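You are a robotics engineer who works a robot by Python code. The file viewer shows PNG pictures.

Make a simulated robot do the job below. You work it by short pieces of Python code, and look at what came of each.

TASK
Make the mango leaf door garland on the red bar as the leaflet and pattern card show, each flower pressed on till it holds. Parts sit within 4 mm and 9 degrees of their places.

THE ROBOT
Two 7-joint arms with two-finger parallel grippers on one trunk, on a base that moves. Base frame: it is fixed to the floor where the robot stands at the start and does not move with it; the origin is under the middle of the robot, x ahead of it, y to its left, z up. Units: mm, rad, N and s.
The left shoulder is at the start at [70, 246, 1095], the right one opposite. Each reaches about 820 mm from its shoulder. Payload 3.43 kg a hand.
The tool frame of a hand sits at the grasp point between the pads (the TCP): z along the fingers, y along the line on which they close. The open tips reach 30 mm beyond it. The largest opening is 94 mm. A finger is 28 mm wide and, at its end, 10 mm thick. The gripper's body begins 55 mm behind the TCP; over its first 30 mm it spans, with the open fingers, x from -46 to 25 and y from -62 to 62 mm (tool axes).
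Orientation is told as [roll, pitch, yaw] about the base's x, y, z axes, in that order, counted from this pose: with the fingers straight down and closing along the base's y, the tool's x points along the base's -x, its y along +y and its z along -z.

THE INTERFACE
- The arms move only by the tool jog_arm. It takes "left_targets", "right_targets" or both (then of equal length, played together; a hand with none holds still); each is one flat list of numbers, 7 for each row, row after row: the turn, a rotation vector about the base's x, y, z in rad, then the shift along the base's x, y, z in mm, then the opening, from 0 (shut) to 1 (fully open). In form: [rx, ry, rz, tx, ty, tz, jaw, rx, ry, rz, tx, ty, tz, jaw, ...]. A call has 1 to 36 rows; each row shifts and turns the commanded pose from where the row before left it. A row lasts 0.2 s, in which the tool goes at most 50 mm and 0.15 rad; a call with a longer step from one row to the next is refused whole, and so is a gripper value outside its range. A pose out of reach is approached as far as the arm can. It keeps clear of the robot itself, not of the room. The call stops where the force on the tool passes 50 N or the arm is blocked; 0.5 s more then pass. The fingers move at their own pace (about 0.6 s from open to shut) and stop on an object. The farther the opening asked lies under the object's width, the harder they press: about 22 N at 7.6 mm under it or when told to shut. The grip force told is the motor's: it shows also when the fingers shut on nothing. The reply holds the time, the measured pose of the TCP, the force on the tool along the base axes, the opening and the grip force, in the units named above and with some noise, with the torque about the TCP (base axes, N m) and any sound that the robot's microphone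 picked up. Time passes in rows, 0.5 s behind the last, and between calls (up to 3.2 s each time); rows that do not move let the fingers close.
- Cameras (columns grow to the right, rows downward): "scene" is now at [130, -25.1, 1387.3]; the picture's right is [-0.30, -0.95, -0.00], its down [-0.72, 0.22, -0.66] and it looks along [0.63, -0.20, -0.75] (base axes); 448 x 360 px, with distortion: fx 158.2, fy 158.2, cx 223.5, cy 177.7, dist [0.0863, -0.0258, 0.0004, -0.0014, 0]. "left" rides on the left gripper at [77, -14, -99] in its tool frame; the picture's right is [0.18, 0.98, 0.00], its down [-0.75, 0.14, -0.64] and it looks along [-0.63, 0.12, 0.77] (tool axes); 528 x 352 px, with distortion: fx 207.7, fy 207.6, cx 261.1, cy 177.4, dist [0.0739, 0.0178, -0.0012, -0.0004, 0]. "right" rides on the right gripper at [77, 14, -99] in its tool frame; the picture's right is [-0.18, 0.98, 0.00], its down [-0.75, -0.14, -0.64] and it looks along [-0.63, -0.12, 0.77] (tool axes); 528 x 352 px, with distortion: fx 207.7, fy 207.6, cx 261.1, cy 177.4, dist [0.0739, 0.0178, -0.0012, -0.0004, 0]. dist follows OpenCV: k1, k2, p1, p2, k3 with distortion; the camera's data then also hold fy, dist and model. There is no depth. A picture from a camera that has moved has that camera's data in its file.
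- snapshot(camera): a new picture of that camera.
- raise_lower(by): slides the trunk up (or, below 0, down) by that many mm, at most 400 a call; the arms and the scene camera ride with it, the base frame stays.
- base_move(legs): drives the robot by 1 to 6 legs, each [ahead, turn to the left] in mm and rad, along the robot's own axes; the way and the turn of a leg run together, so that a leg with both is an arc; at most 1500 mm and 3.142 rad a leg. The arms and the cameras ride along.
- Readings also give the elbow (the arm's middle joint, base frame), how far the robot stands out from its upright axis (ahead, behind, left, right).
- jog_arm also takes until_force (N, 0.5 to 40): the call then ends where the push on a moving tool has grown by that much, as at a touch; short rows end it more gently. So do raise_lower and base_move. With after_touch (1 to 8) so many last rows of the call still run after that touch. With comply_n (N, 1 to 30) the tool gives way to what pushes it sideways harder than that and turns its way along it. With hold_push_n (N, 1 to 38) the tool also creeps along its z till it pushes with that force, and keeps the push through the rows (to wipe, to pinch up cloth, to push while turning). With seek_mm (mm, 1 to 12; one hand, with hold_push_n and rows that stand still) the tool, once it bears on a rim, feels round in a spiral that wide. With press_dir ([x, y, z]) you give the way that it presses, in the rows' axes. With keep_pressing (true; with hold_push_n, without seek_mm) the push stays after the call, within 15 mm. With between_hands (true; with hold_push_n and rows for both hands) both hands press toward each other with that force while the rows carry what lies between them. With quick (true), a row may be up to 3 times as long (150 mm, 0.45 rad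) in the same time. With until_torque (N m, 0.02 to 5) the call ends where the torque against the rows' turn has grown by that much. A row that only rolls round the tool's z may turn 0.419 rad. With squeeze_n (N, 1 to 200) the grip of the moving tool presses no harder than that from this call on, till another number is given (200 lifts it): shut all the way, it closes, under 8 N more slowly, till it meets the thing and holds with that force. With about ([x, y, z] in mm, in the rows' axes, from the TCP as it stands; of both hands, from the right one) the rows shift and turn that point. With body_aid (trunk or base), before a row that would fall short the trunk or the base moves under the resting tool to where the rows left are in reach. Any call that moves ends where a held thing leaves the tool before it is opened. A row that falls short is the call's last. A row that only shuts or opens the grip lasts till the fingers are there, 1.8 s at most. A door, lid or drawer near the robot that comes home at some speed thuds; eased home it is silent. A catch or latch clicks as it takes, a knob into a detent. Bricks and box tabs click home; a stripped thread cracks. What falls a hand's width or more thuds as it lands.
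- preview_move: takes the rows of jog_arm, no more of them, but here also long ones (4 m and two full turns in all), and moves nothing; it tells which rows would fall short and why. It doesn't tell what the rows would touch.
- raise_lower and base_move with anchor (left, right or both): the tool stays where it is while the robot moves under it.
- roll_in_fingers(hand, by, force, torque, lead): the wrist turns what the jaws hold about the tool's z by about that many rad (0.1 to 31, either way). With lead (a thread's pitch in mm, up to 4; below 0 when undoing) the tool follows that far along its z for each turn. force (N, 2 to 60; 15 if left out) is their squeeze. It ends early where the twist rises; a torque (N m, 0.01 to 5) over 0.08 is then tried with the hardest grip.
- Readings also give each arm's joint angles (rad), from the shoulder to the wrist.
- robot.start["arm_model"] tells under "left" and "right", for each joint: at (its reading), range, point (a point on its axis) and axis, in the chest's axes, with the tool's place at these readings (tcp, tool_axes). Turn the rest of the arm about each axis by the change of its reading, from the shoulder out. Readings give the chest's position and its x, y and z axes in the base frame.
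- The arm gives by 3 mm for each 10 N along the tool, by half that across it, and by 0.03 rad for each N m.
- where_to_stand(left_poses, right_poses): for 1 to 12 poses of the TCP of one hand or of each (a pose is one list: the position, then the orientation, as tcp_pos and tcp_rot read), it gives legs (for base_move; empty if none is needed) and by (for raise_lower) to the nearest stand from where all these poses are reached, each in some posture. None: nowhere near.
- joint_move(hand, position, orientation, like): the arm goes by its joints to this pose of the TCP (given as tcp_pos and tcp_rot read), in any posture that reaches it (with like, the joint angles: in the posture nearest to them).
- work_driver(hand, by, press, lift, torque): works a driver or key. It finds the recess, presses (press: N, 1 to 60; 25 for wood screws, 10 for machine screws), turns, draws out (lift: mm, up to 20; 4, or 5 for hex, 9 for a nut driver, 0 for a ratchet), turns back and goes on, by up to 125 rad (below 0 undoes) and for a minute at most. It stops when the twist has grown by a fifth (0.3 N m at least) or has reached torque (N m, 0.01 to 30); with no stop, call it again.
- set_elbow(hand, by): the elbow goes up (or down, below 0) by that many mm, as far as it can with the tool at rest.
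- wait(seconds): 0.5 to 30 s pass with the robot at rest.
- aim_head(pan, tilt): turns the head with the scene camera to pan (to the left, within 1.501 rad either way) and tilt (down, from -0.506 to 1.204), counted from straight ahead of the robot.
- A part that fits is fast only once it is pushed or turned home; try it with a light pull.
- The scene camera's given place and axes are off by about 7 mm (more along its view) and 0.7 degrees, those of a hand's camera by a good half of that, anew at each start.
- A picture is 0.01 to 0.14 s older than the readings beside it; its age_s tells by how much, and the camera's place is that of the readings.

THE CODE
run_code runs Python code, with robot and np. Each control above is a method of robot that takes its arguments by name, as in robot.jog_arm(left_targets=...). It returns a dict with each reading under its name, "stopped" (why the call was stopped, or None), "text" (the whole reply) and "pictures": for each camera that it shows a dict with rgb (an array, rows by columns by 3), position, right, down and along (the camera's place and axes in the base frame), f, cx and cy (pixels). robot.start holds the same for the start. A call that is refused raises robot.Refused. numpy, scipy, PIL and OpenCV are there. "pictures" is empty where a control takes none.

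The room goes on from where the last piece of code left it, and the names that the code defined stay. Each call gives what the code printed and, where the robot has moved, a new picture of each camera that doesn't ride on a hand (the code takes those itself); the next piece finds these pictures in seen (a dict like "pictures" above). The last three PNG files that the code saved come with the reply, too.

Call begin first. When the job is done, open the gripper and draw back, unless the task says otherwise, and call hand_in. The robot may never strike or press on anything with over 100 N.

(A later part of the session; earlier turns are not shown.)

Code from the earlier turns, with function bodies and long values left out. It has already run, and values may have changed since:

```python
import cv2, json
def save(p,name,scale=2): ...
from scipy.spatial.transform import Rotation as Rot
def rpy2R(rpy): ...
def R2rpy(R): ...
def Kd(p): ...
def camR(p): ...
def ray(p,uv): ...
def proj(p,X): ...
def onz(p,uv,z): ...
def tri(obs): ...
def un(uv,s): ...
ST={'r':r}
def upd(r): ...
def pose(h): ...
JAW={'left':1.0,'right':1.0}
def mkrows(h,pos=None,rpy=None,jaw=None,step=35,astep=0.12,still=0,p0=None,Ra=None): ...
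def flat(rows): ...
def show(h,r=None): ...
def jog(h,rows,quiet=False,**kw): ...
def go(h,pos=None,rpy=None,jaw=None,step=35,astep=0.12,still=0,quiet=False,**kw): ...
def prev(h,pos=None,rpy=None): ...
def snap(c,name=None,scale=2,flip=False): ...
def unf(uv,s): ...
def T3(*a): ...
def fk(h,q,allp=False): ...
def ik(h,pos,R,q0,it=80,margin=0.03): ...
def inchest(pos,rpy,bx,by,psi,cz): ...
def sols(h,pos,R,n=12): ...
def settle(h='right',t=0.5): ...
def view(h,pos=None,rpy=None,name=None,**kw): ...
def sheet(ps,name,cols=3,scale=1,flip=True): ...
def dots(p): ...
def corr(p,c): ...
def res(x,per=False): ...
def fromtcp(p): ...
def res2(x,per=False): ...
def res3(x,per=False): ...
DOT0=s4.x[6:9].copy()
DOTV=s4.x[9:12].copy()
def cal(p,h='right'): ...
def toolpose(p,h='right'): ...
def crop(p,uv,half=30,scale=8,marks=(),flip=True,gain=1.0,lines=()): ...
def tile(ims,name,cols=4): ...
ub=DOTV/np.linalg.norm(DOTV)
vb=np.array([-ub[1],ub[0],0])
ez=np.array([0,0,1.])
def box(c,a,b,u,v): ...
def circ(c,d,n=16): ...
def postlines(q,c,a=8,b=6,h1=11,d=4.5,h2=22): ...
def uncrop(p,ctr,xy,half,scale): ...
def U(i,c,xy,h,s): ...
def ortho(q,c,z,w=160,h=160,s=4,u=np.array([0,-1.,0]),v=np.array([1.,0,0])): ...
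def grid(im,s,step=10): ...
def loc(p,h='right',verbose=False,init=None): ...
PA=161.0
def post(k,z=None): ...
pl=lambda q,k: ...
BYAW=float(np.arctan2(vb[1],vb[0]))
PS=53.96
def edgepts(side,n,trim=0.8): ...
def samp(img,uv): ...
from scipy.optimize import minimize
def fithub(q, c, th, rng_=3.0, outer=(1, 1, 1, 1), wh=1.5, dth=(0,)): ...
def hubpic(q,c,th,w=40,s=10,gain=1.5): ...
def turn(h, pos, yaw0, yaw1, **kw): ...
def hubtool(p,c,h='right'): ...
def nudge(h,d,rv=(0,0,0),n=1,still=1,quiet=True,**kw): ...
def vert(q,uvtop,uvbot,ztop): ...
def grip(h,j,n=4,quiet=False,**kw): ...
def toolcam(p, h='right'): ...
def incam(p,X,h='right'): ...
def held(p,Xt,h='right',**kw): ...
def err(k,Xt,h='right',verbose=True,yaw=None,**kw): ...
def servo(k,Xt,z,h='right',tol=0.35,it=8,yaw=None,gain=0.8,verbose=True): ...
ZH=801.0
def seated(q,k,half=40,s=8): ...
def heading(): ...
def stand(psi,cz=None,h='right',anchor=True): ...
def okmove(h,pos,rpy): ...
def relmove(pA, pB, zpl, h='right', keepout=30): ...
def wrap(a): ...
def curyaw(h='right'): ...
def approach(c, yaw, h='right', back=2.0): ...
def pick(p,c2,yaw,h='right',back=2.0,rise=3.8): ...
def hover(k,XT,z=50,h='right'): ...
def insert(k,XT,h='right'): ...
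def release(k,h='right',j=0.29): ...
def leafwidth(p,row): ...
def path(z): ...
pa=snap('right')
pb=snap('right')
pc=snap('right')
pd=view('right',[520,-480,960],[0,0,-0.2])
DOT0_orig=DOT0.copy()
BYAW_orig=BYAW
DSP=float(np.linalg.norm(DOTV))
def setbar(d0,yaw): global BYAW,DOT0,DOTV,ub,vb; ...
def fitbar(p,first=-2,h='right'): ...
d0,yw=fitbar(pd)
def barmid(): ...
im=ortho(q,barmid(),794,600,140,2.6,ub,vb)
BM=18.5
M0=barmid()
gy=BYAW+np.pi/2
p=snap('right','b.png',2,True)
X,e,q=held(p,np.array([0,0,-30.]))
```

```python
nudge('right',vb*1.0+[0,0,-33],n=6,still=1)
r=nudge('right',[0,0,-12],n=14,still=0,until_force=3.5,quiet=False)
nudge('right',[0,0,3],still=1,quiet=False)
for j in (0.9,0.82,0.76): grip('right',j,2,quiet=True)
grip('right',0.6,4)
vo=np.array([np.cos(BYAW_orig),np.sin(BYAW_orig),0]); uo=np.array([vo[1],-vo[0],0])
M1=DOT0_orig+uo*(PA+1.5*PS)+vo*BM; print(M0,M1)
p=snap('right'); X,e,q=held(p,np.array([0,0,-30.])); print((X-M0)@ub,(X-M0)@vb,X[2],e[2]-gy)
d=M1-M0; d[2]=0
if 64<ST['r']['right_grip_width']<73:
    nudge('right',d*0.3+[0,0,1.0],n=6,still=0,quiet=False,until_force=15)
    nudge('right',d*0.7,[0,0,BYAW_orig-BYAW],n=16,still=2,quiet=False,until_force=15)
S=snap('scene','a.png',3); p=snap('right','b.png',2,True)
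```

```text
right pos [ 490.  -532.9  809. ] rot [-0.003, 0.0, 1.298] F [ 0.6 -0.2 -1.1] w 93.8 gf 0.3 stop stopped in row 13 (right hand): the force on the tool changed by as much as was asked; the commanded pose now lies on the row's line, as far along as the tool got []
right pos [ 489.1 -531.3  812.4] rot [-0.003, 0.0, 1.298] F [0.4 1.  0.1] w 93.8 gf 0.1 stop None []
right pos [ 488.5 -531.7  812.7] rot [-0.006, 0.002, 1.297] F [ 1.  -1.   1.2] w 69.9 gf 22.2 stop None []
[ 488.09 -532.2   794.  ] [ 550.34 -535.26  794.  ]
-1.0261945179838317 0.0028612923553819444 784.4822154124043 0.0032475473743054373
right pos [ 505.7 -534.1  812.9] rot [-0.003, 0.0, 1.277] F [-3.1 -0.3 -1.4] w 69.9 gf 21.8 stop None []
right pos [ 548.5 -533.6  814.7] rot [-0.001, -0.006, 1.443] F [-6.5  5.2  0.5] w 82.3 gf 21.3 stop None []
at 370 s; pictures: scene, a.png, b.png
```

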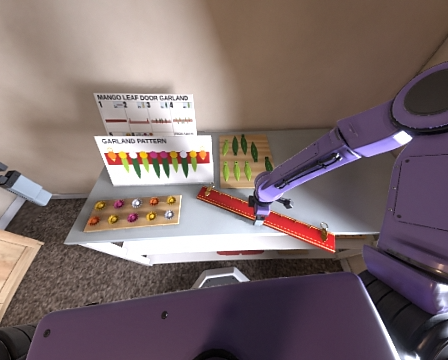

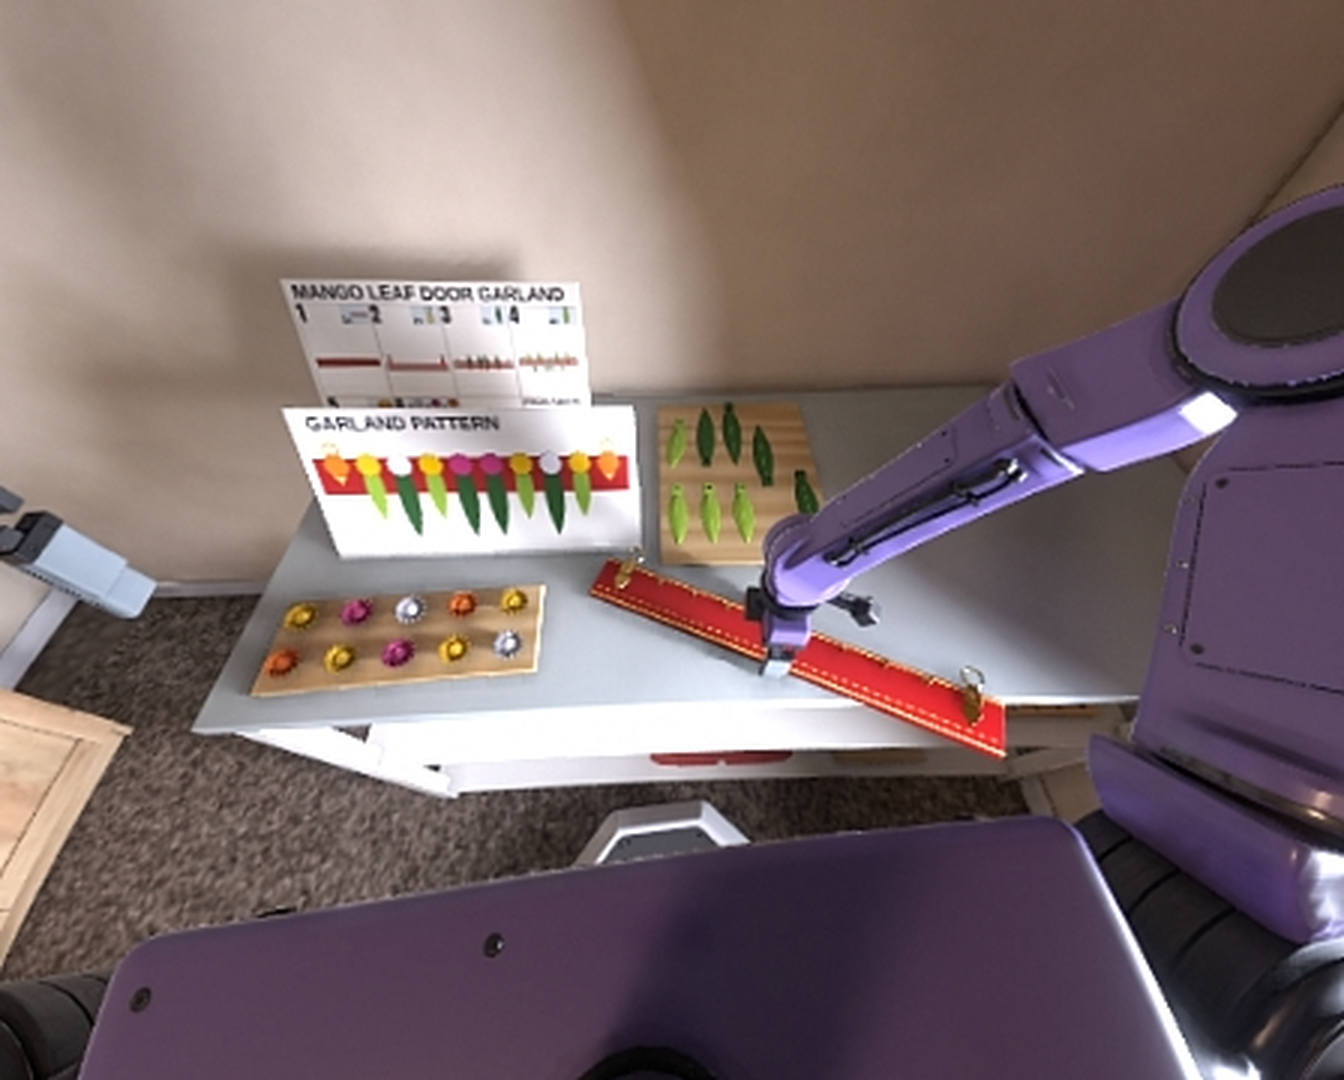

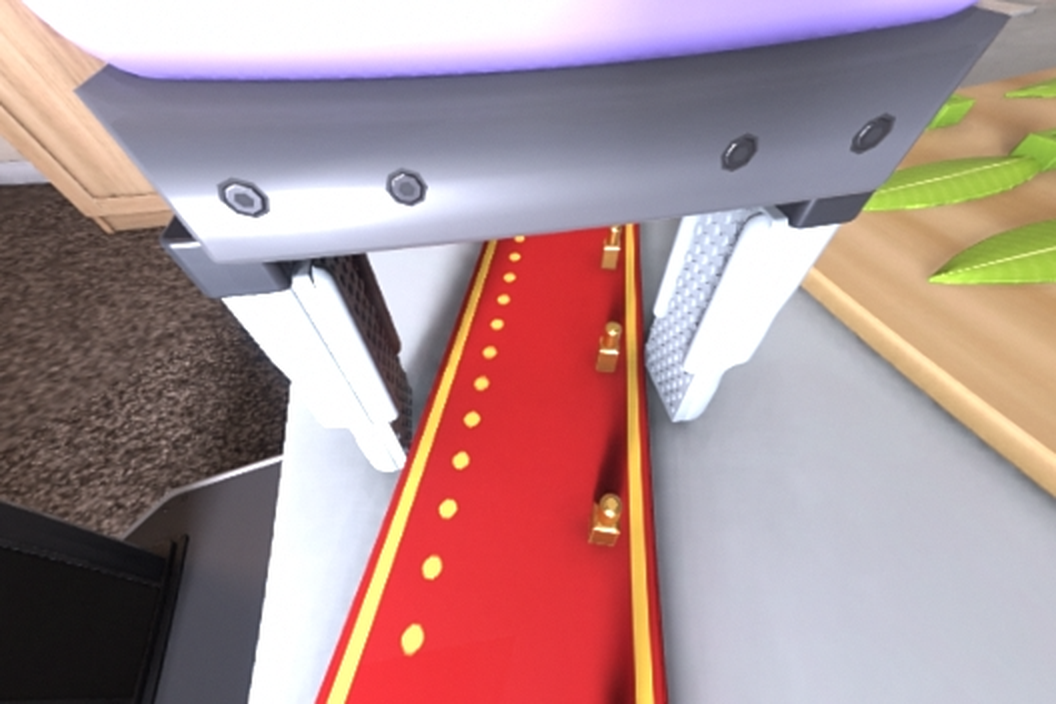

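```python
print(ST['r']['right_moment'])
nudge('right',[-3,2,0],[0,0,-0.3],n=8,still=2,quiet=False); print(ST['r']['right_moment'])
grip('right',1.0,4)
nudge('right',[0,0,50],n=5,quiet=False)
go('right',[560,-500,960],[0,0,0.4],quiet=True)
pd=view('right',[540,-470,990],[0,0,-0.3],name='b.png')
d0,yw=fitbar(pd); print(d0,yw); setbar(d0,yw); q=loc(pd,verbose=True)
im=ortho(q,barmid(),794,620,200,2.5,ub,vb); tile([grid(im,2.5,10)],'a.png',1); print(barmid(),post(0),post(9))
```

```text
[0.17, 0.23, -1.94]
right pos [ 548.7 -534.9  813.6] rot [-0.006, -0.004, 1.207] F [ 2.9 -0.1  0.4] w 72.1 gf 21.7 stop None []
[-0.01, -0.03, -0.16]
right pos [ 547.6 -533.6  813.7] rot [-0.006, -0.004, 1.207] F [-0.4  0.1 -0.7] w 94.0 gf 0.1 stop None []
right pos [ 546.8 -533.4  863.6] rot [-0.006, -0.004, 1.207] F [ 0.  -0.4  0.3] w 94.0 gf 0.0 stop None []
n 37 spacing 13.408803778077019
[ 629.42 -319.96  794.  ] -0.4459050877059344
loc [-0.18 -0.07  0.42  0.49 -0.23  0.17] 37 37 0.08
[ 541.77 -546.22  794.  ] [ 665.71 -336.33  794.  ] [ 456.27 -774.49  794.  ]
at 379 s; pictures: scene, b.png, a.png
```

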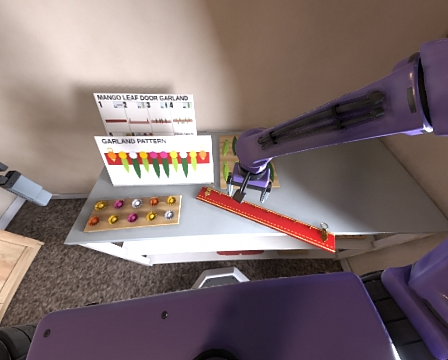

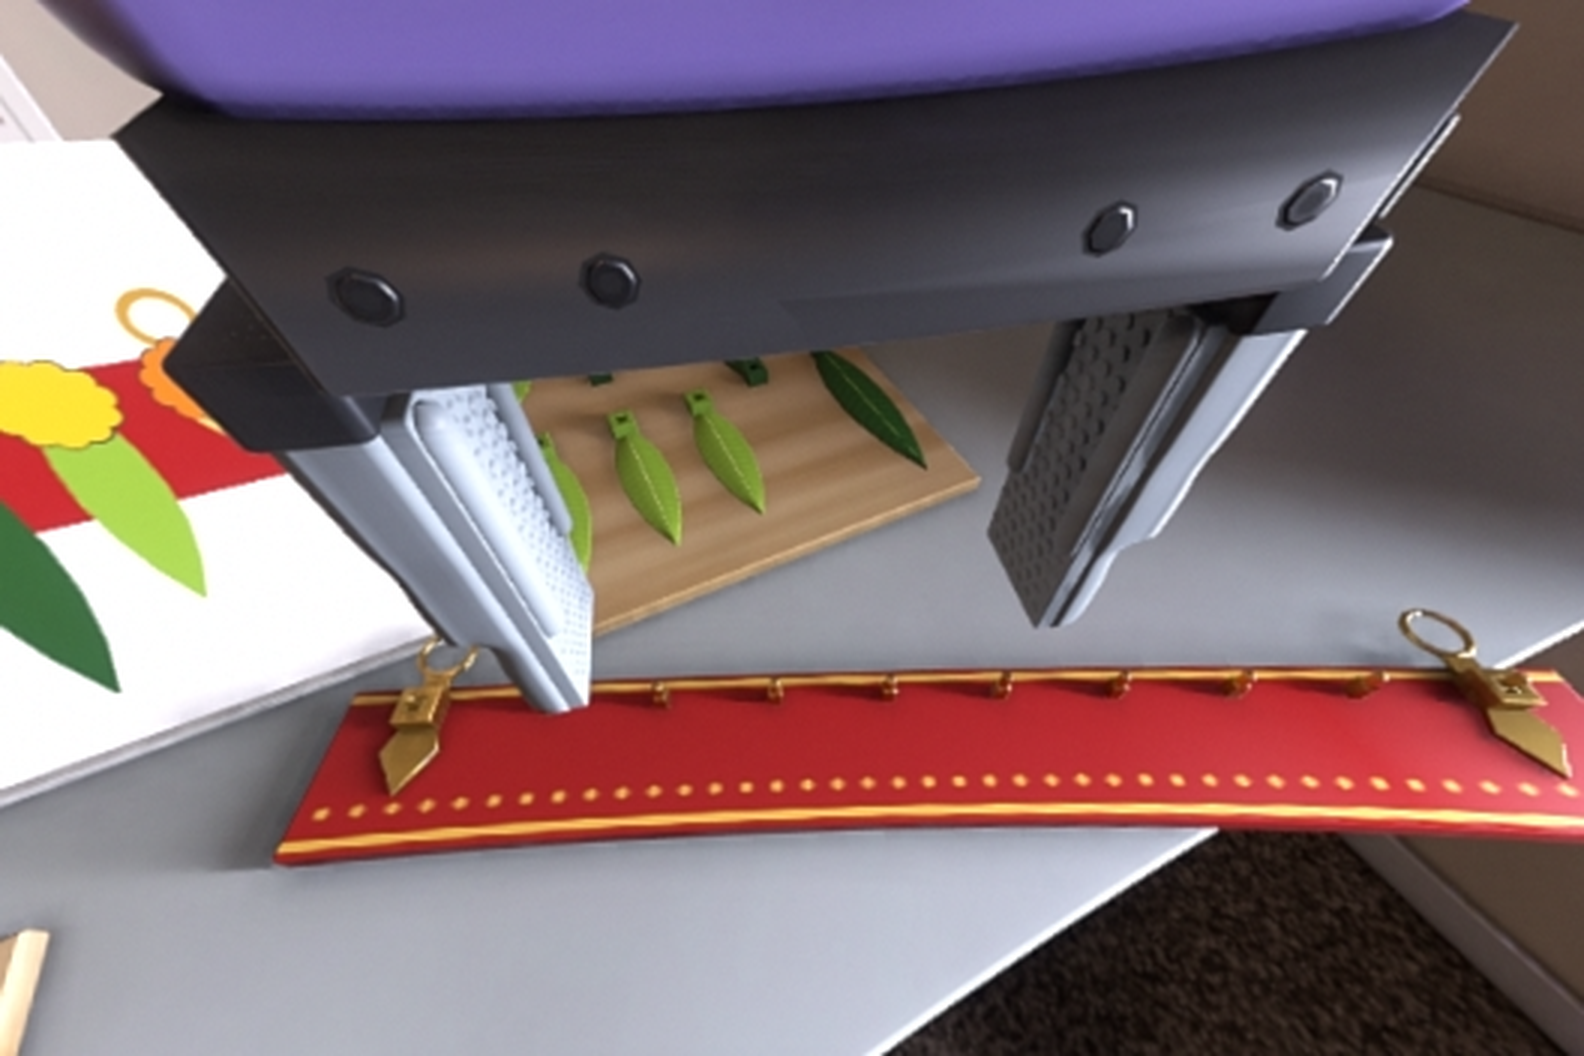

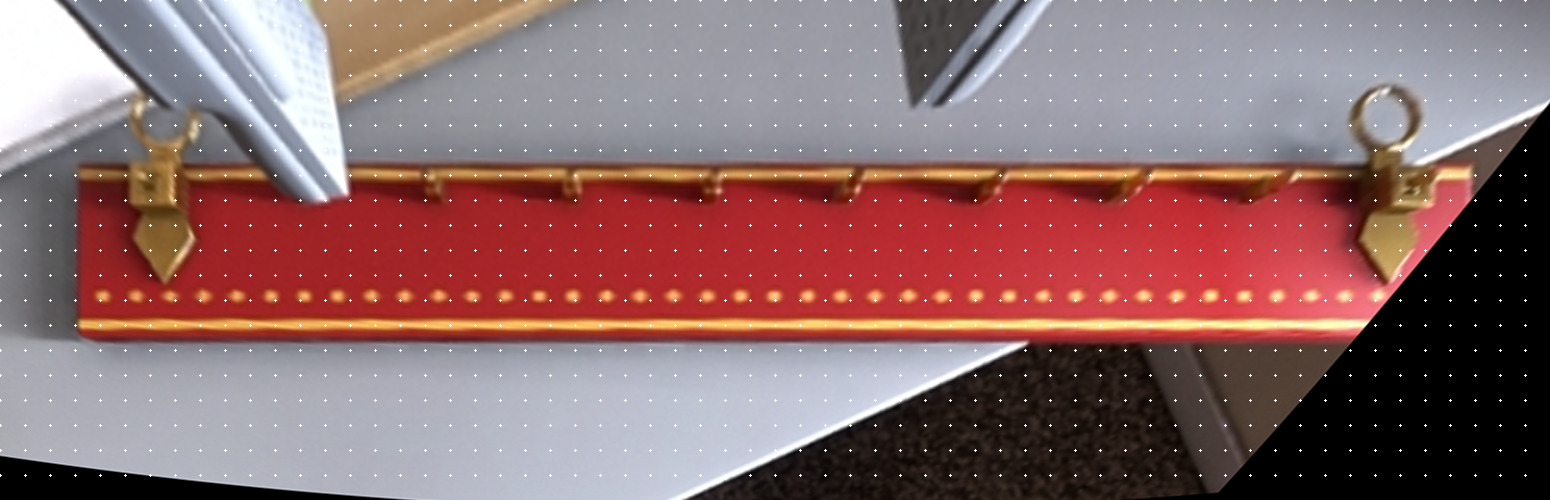

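```python
M0=barmid()+ub*0; gy=BYAW+np.pi/2
go('right',[M0[0],M0[1],900],[0,0,gy],jaw=1.0,quiet=True)
go('right',[M0[0],M0[1],845],[0,0,gy],step=15,still=2)
p=snap('right'); X,e,q=held(p,np.array([0,0,-30.])); print((X-M0)@ub,(X-M0)@vb,X[2],e[2]-gy)
dd=M0-X; nudge('right',[dd[0],dd[1],784-X[2]],n=8,still=1,until_force=5,quiet=False)
for j in (0.9,0.82,0.76): grip('right',j,2,quiet=True)
grip('right',0.0,4)
pa=snap('right'); r=settle(t=1); print(r['right_mean force'])
nudge('right',[0,0,12],n=8,still=2,quiet=False,until_force=12); r=settle(t=1); print(r['right_mean force'],r['right_moment'])
pb=snap('right'); sheet([pa,pb],'b.png',2,1.5); S=snap('scene','a.png',3)
da,db=dots(pa),dots(pb); print(da.round(1).tolist()); print(db.round(1).tolist())
```

```text
right pos [ 542.9 -546.1  845.3] rot [0.002, 0.004, 1.125] F [-0.1  0.2  0.2] w 94.0 gf 0.0 stop None []
0.7093992494287988 -0.04820515990663037 816.6577807482936 -0.0009067296521538815
right pos [ 541.5 -545.7  813.1] rot [0.002, 0.004, 1.125] F [ 1.6  0.2 -0.3] w 94.0 gf 0.1 stop None []
right pos [ 541.7 -545.5  812.7] rot [0.002, 0.004, 1.125] F [-0.4 -1.3  0.4] w 69.8 gf 22.0 stop None []
[-0.19, -0.56, 0.46]
right pos [ 543.7 -545.9  823.6] rot [0.004, 0.004, 1.125] F [ 0.  -0.6 -5.1] w 69.8 gf 21.6 stop None []
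[0.23, -0.23, -5.27] [0.02, -0.05, -0.03]
[[276.0, 53.2], [279.6, 84.6], [282.6, 111.0], [285.2, 132.9], [287.4, 152.0], [289.6, 168.7], [291.4, 183.3], [293.1, 196.6], [294.5, 208.5], [295.9, 219.1]]
[[276.0, 53.2], [279.6, 84.6], [282.6, 111.0], [285.2, 132.9], [287.4, 152.0], [289.6, 168.7], [291.4, 183.3], [293.1, 196.6], [294.5, 208.5], [295.8, 219.0]]
at 393 s; pictures: scene, b.png, a.png
```

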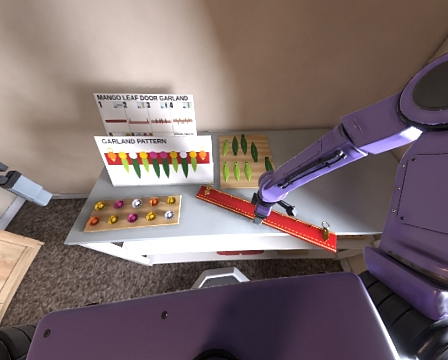

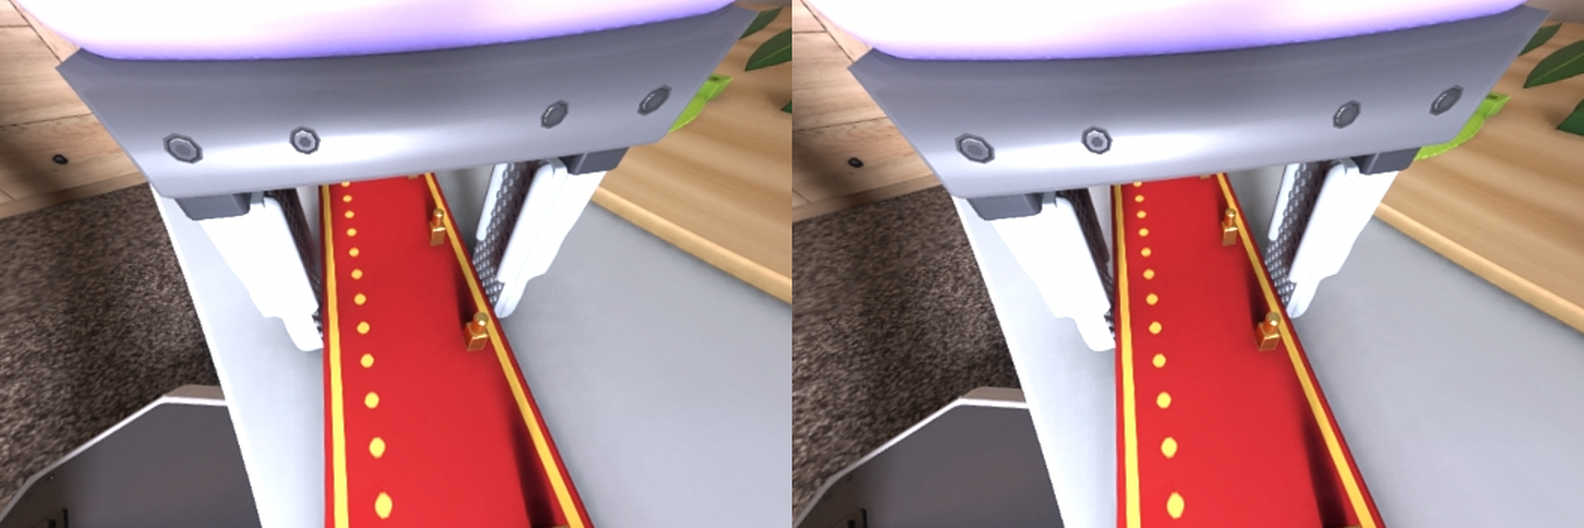

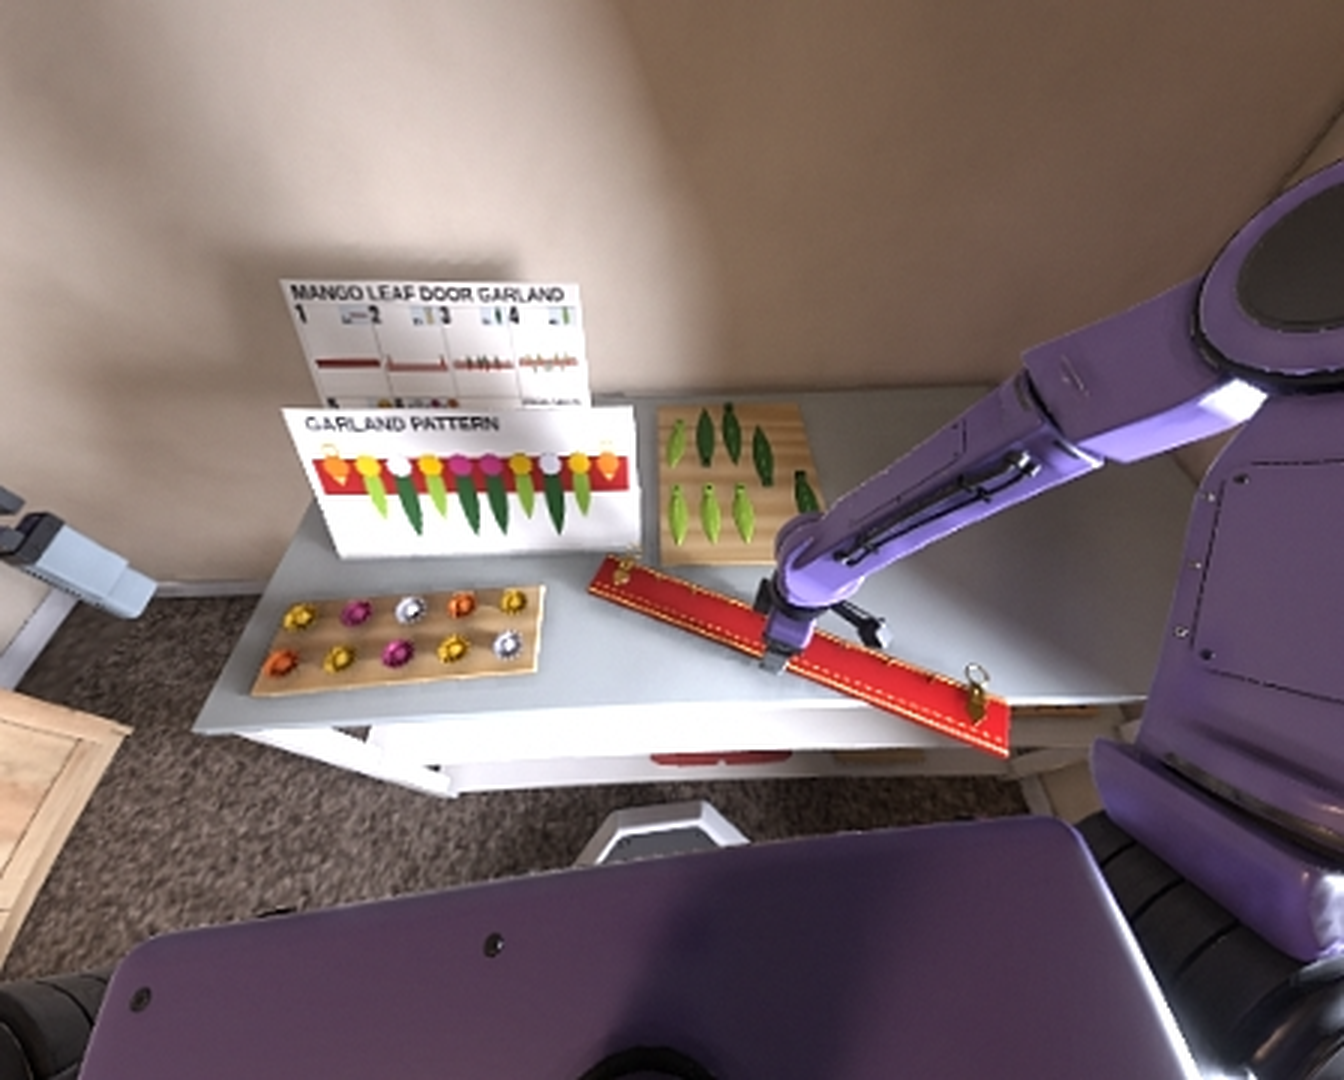

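```python
d=M1-M0; d[2]=0
nudge('right',d+[2,0,0],[0,0,BYAW_orig-BYAW],n=16,still=2,quiet=False,until_torque=0.6)
print(ST['r']['right_moment'])
nudge('right',[0,0,-7],n=5,still=0)
r=nudge('right',[0,0,-8],n=12,still=0,until_force=5,quiet=False); r=settle(t=1); print(r['right_mean force'])
if r['right_mean force'][2]<-1.5: nudge('right',[0,0,-1.5],still=2,quiet=False)
grip('right',0.8,2,quiet=True); grip('right',1.0,3)
nudge('right',[0,0,50],n=5,quiet=False)
go('right',[560,-500,960],[0,0,0.6],quiet=True)
pd=view('right',[560,-470,990],[0,0,-0.1],name='b.png')
d0,yw=fitbar(pd); print(d0,yw,DOT0_orig,BYAW_orig); setbar(d0,yw); q=loc(pd,verbose=True)
im=ortho(q,barmid(),794,620,200,2.5,ub,vb); tile([grid(im,2.5,10)],'a.png',1); print(barmid(),post(0),post(9))
```

```text
right pos [ 554.7 -534.8  825.9] rot [0.001, 0.004, 1.509] F [ 0.5 -0.2 -5.6] w 69.8 gf 21.8 stop None []
[-0.02, 0.03, 0.02]
right pos [ 553.6 -534.9  814.3] rot [0.002, 0.005, 1.507] F [ 1.2  0.1 -5. ] w 69.8 gf 21.8 stop stopped in row 10 (right hand): the force on the tool changed by as much as was asked; the commanded pose now lies on the row's line, as far along as the tool got []
[-0.44, -0.36, -4.33]
right pos [ 553.4 -533.1  813.6] rot [0.002, 0.005, 1.507] F [-1.8 -0.1 -2.4] w 69.8 gf 22.5 stop None []
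right pos [ 554.2 -533.8  811.2] rot [0.002, 0.005, 1.512] F [-0.2  0.6  0. ] w 93.6 gf 0.0 stop None []
right pos [ 554.2 -536.7  861.4] rot [0.002, 0.005, 1.512] F [ 0.2 -0.2  0. ] w 93.6 gf 0.0 stop None []
n 37 spacing 13.423120708764271
[ 548.59 -332.71  794.  ] -0.06492609438061223 [ 546.22 -292.65  794.  ] -0.059334493184002295
loc [-0.13 -0.73  0.48  2.24 -0.12  0.41] 37 37 0.08
[ 551.36 -575.34  794.  ] [ 588.37 -334.41  794.  ] [ 556.86 -819.03  794.  ]
at 410 s; pictures: scene, b.png, a.png
```

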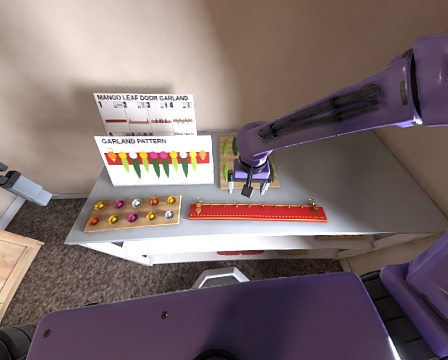

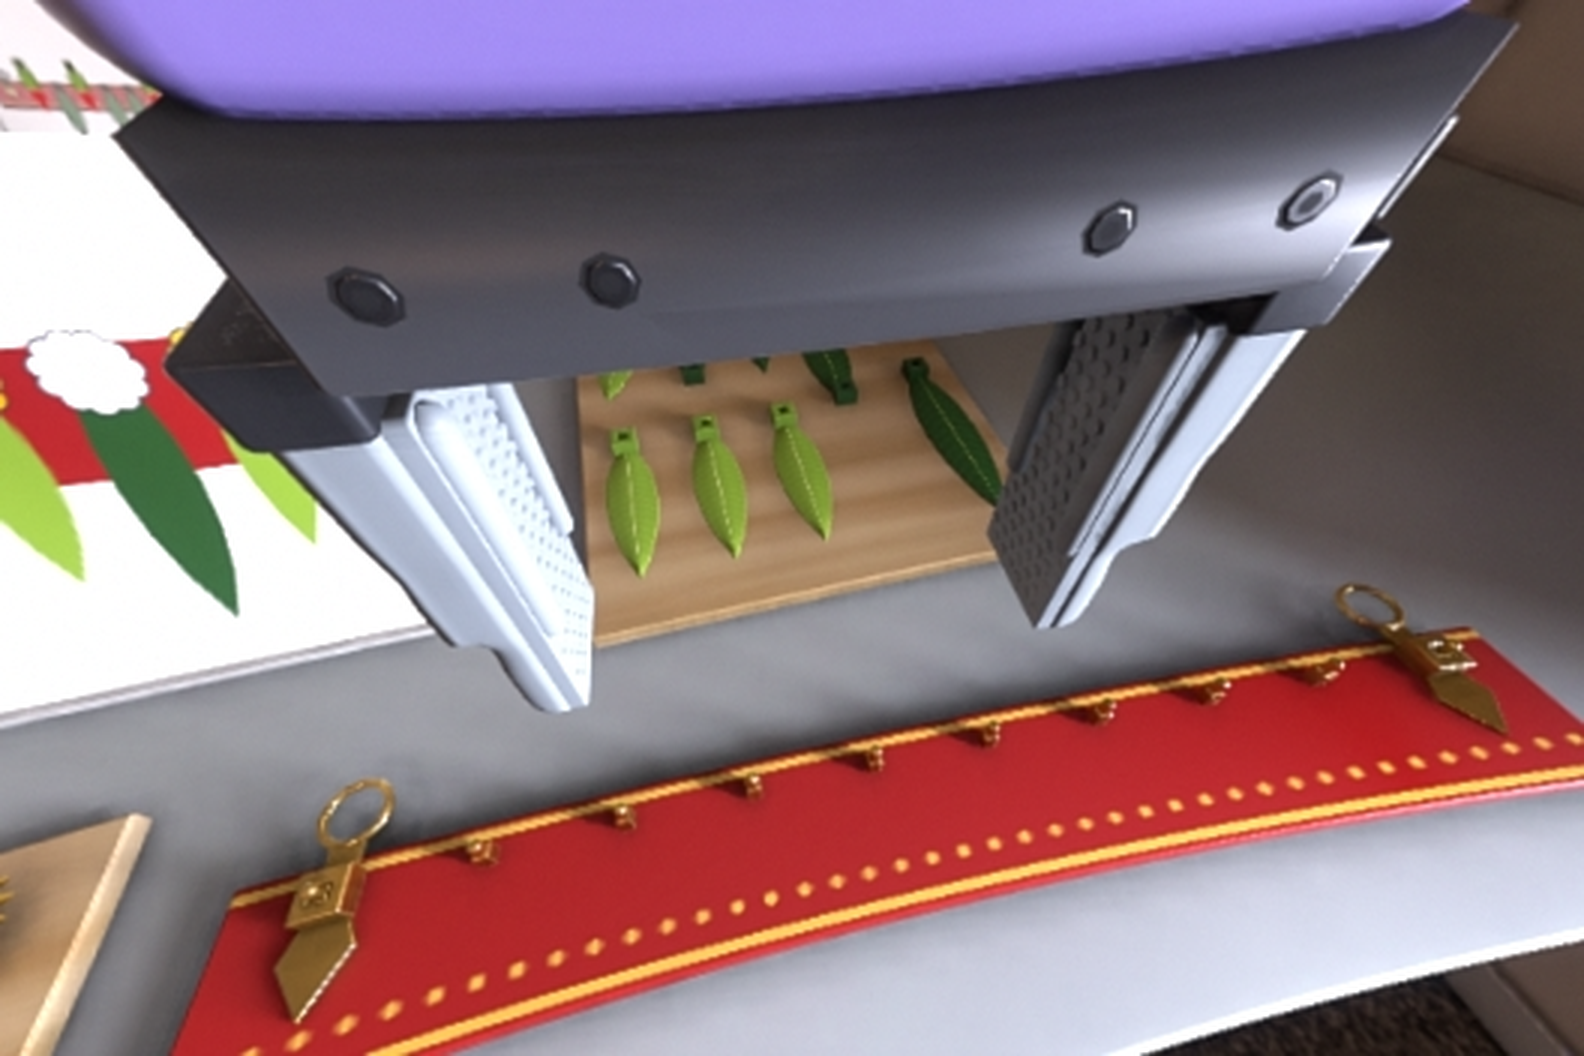

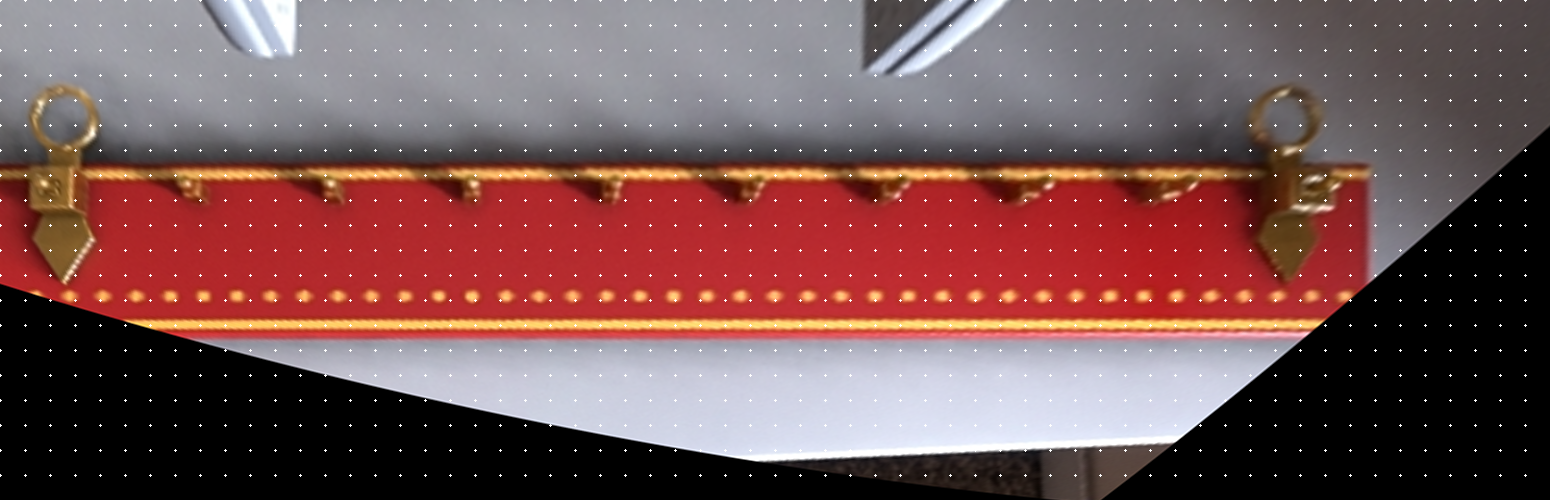

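```python
d0,yw=fitbar(pd,first=1); setbar(d0,yw); print(DOT0,BYAW,post(0),post(9))
def bladeimg(p,top,pitch=0,dx=0,dz=0,h='right'):
    tc=toolcam(p,h); xs=np.arange(-16,-72,-0.4); ys=np.arange(-8,8.01,0.4); gx,gy=np.meshgrid(xs,ys,indexing='ij')
    L=np.stack([gx,gy,np.full_like(gx,-2.5)],-1)@Rot.from_euler('y',pitch).as_matrix().T+top+[dx,0,dz-5]
    uv=proj(tc,L.reshape(-1,3)).reshape(gx.shape+(2,)).astype(np.float32)
    g=np.log(cv2.remap(p['rgb'][...,1].astype(np.float32),uv[...,0],uv[...,1],cv2.INTER_CUBIC,borderMode=cv2.BORDER_REPLICATE).clip(1,None)+10)
    g=cv2.GaussianBlur(g,(0,0),1.0)-cv2.GaussianBlur(g,(0,0),4); g=g-g.mean(0,keepdims=True)*0.8
    return g/np.linalg.norm(g)
def droop(p,ref,top,h='right',verbose=True):
    A=bladeimg(ref,top,h=h); f=lambda x:-(bladeimg(p,top,np.radians(x[0]),x[1],h=h)*A).sum()
    b=min((f([a,0]),a) for a in np.arange(-8,4.1,1.0)); s=minimize(f,[b[1],0],method='Nelder-Mead',options=dict(xatol=0.03,fatol=1e-3,initial_simplex=[[b[1],0],[b[1]+0.5,0],[b[1],0.3]]))
    if verbose: print('  leaf pitch(deg, - is droop) %.2f dx %.2f ncc %.2f'%(s.x[0],s.x[1],-s.fun))
    return s.x[0],s.x[1],-s.fun
def pick(p,c2,yaw,h='right',back=6.0,rise=4.0):
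    ax=np.array([np.cos(yaw),np.sin(yaw),0]); ay=np.array([-ax[1],ax[0],0]); t,R=toolpose(p,h); d=c2+back*ax-t; ims=[]
    nudge(h,[d[0],d[1],826-(t[2]+pose(h)[0][2])/2],n=3,still=0)
    r=nudge(h,[0,0,-11],n=18,still=0,until_force=3.5,quiet=True)
    for i in range(8):
        r=jog(h,[[0]*6+[JAW[h]]]*5,quiet=True)
        if r[h+'_mean force'][2]>1.3: break
        nudge(h,[0,0,-0.7],still=0)
    pA=snap(h); print('touch',pose(h)[0],toolpose(pA,h)[0],r[h+'_mean force'])
    cA,aA,sA=fithub(toolcam(pA,h),np.array([-back,0,-20.3]),0,rng_=3); print('at touch',cA,round(aA,3)); ims.append(hubpic(toolcam(pA,h),cA,aA))
    nudge(h,np.array([0,0,rise+r[h+'_mean force'][2]*0.3])+ay*cA[1]*0.8+ax*(cA[0]+back)*0.8,[0,0,aA*0.7],n=1,still=1)
    for i in range(4):
        pB=snap(h); x,n,m=relmove(pA,pB,-28,h); print('rel',x,n,m)
        if abs(x[2]-rise)<0.7 or i==3: break
        nudge(h,[0,0,0.8*(rise-x[2])])
    c1,a1,_=fithub(toolcam(pB,h),np.array([cA[0]-x[0],cA[1]-x[1],-20.3-x[2]]),0,rng_=1.2); print('before closing',c1,round(a1,3))
    grip(h,0.23,2,quiet=True); grip(h,0.0,3)
    pC=snap(h); x2,n,m=relmove(pB,pC,-28-x[2],h); print('rel2',x2,n,m)
    top=np.array([c1[0]-x2[0],-0.1,c1[2]-x2[2]]); print('top',top)
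    nudge(h,[0,0,8],n=3,still=1)
    p=snap(h); ims.append(hubpic(toolcam(pC,h),top,0)); ims.append(hubpic(toolcam(p,h),top,0)); droop(p,pC,top,h)
    return top,pC,ims
go('right',[740,-600,930],[0,0,0],jaw=0.34,quiet=True)
stand(0.25)
D4=np.array([846,-640,ZH])
q=cal(view('right',D4+[-10,0,80],[0,0,0]))
c,a,s_=fithub(q,D4,0,rng_=6,dth=(-0.06,0,0.06)); print(c,a,s_); yaw=a
ims,p,c2=approach(c,yaw,back=6); tile([hubpic(q,c,a)]+ims,'a.png',3)
```

```text
n 37 spacing 13.42312070876428
[ 551.21 -292.51  794.  ] -0.06492609438061255 [ 590.98 -294.22  794.  ] [ 559.47 -778.83  794.  ]
base None [167.2, -374.3, 0.261] [170.8, -376.7, 1136.2]
right pos [ 740.6 -597.6  930.2] rot [0.003, -0.003, 0.002] F [0.3 0.5 0.3] w 31.7 gf 0.1 stop None []
[2.557, 0.499, 0.024, 1.789, -0.349, -0.944, 0.672] [497.3, -690.5, 1331.4]
[ 845.71 -640.47  801.  ] 0.025932651159301802 7.946083903312683
hub [ 846.32 -639.62  801.  ] dyaw -0.037 score 8.0
hub [ 845.49 -640.2   801.  ] dyaw -0.031 in tool [ 5.24 -1.48 33.69] score 8.6
at 419 s; pictures: scene, a.png
```

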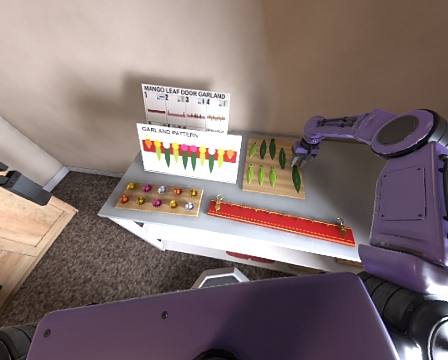

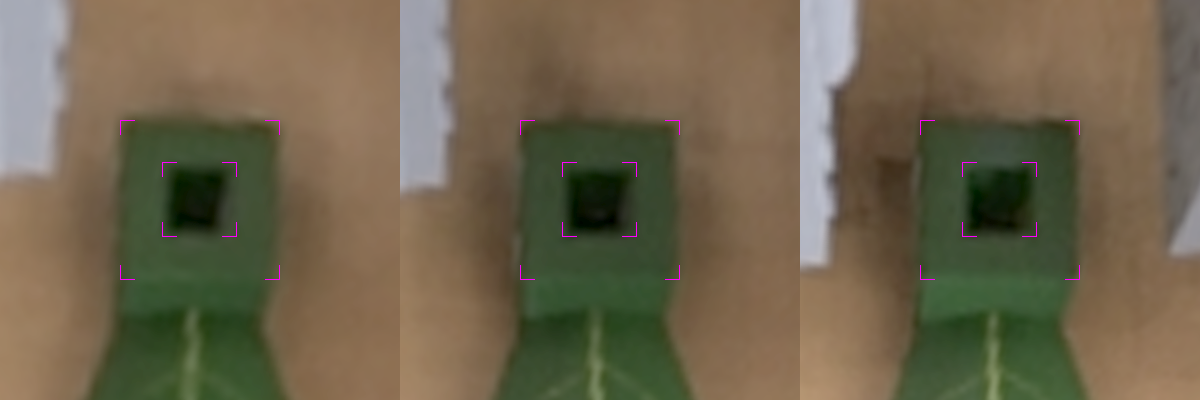

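```python
nudge('right',[0,0,0],[0,0,-0.026]); yaw=0.0
top,REF,ims=pick(p,c2,yaw,back=5.5)
for i in range(3):
    upd(robot.wait(seconds=3)); droop(snap('right'),REF,top)
for d in ([0,0,20],[-30,0,0],[30,0,0],[0,0,-15]):
    nudge('right',d,n=2); droop(snap('right'),REF,top)
p=snap('right','b.png',2,True); ims.append(hubpic(toolcam(p),top,0)); tile(ims,'a.png',4)
```

```text
right pos [ 851.9 -639.   819.3] rot [0.0, 0.002, -0.001] F [ 0.4 -0.3  0.5] w 31.7 gf 0.0 stop stopped in row 15 (right hand): the force on the tool changed by as much as was asked; the commanded pose now lies on the row's line, as far along as the tool got []
touch [ 851.6 -638.2  819.3] [ 851.86 -637.09  821.03] [-0.42, 0.52, 2.55]
at touch [ -5.21  -2.29 -20.3 ] 0.007
rel [-1.25 -2.62  5.53 -7.59  0.93 -0.23] 11 75
rel [ 0.59 -2.12  2.39  4.78  3.21  1.02] 35 81
rel [ 0.8  -1.79  3.01  3.37  1.9  -0.3 ] 17 83
rel [ 0.87 -1.74  3.41  2.12  3.54  0.44] 49 83
before closing [ -6.01  -0.6  -23.71] 0.003
right pos [ 851.6 -639.   823.3] rot [0.002, 0.002, -0.001] F [-0.5  0.2  0. ] w 15.3 gf 21.5 stop None []
rel2 [ 0.07  0.22 -0.18 -0.32 -0.   -1.11] 38 79
top [ -6.08  -0.1  -23.54]
  leaf pitch(deg, - is droop) -0.06 dx -0.01 ncc 0.99
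  leaf pitch(deg, - is droop) -0.06 dx -0.00 ncc 0.99
  leaf pitch(deg, - is droop) -0.17 dx 0.01 ncc 0.99
  leaf pitch(deg, - is droop) -0.18 dx -0.00 ncc 0.99
  leaf pitch(deg, - is droop) -0.28 dx 0.01 ncc 0.99
  leaf pitch(deg, - is droop) -0.30 dx 0.01 ncc 0.99
  leaf pitch(deg, - is droop) -0.30 dx 0.02 ncc 0.99
  leaf pitch(deg, - is droop) -0.29 dx 0.01 ncc 0.99
at 444 s; pictures: scene, b.png, a.png
```

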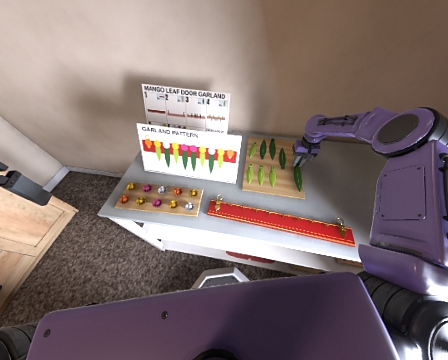

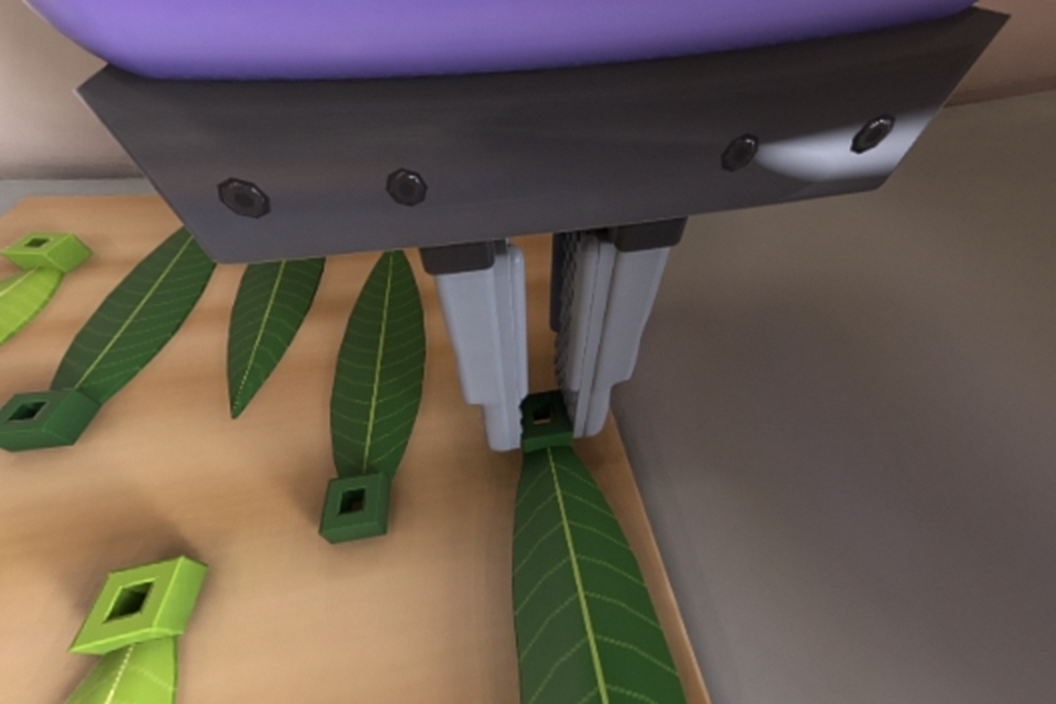

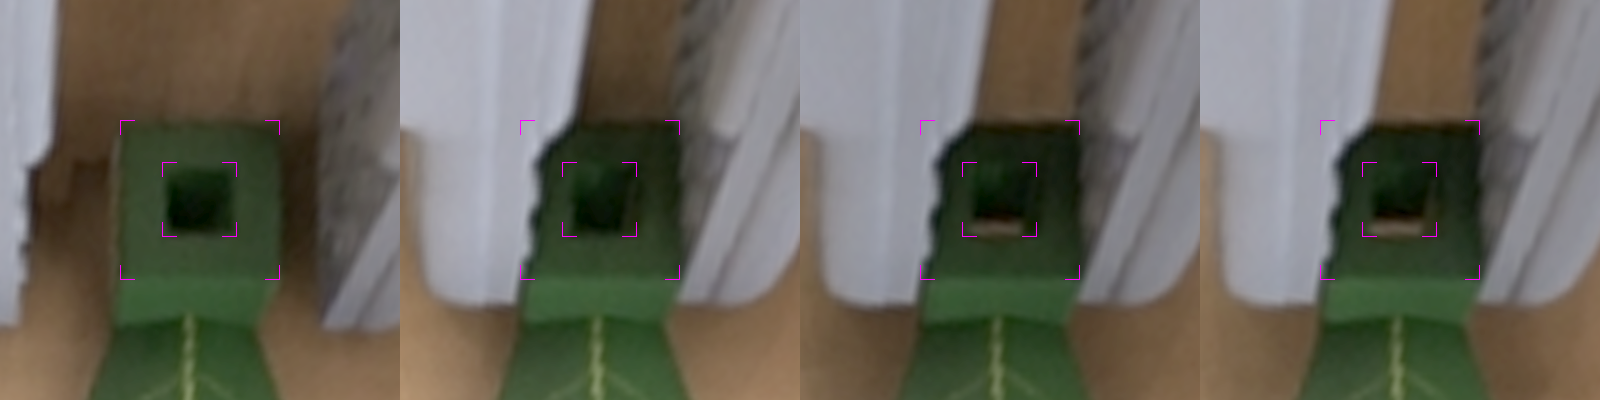

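```python
def checkleaf(REF,top,h='right',lim=2.5):
    a,dx,ncc=droop(snap(h),REF,top,h)
    if abs(a)>lim or ncc<0.5 or abs(dx)>1: raise RuntimeError('leaf moved in the fingers')
    return a
def carry(k,top,REF,psi=0.05,h='right',unturn=None):
    XT=top-[0,0,10]
    nudge(h,[0,0,40],n=2,still=0); checkleaf(REF,top,h)
    p0=pose(h)[0]; go(h,[p0[0]-40,p0[1],930],quiet=True); checkleaf(REF,top,h)
    if unturn is not None: turn(h,[760,-600,985],unturn,BYAW,quiet=True)
    go(h,[740,-600,985],[0,0,BYAW],quiet=True); checkleaf(REF,top,h)
    stand(psi,1130,h); checkleaf(REF,top,h)
    tgt=post(k)-(vb*XT[0]-ub*XT[1]+ez*XT[2])
    go(h,tgt+ez*150,[0,0,BYAW],quiet=True); checkleaf(REF,top,h)
    go(h,tgt+ez*45,[0,0,BYAW],step=20,still=2); print(ST['r'][h+'_joint angles']); return checkleaf(REF,top,h)
k=7; pit=carry(k,top,REF); XT=top-[0,0,10]
d,a,q=err(k,XT); p=snap('right','b.png',2,True)
tile([crop(q,proj(q,post(kk)+ez*9),16,10,lines=pl(q,kk)) for kk in (k-2,k-1,k+1)],'a.png',3)
```

```text
leaf pitch(deg, - is droop) -0.31 dx 0.01 ncc 0.99
  leaf pitch(deg, - is droop) -0.42 dx 0.01 ncc 0.98
  leaf pitch(deg, - is droop) -0.36 dx 0.01 ncc 0.98
base None [174.9, -376.9, 0.04] [171.1, -377.6, 1136.6]
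right pos [ 741.7 -598.1  984.1] rot [-0.005, 0.0, -0.062] F [-0.9  0.4 -0.1] w 15.3 gf 21.8 stop None []
[2.447, 0.276, 0.253, 1.538, -0.131, -1.171, 0.71] [460.1, -683.3, 1333.4]
  leaf pitch(deg, - is droop) -0.39 dx 0.01 ncc 0.98
  leaf pitch(deg, - is droop) -0.44 dx -0.05 ncc 0.97
right pos [ 573.2 -670.   873.5] rot [0.003, 0.002, -0.069] F [ 0.   0.1 -0.8] w 15.3 gf 22.0 stop None []
[2.606, 0.206, -0.143, 2.224, -0.166, -0.429, 0.253]
  leaf pitch(deg, - is droop) -0.58 dx -0.04 ncc 0.98
  off u,v,z [-0.68 -0.4  45.9 ] ang(mrad) [ 4.  3. -5.] n 14 fit [-0.8 -1.5  0.  -1.5] F [0.0, 0.1, -0.8]
at 456 s; pictures: scene, b.png, a.png
```

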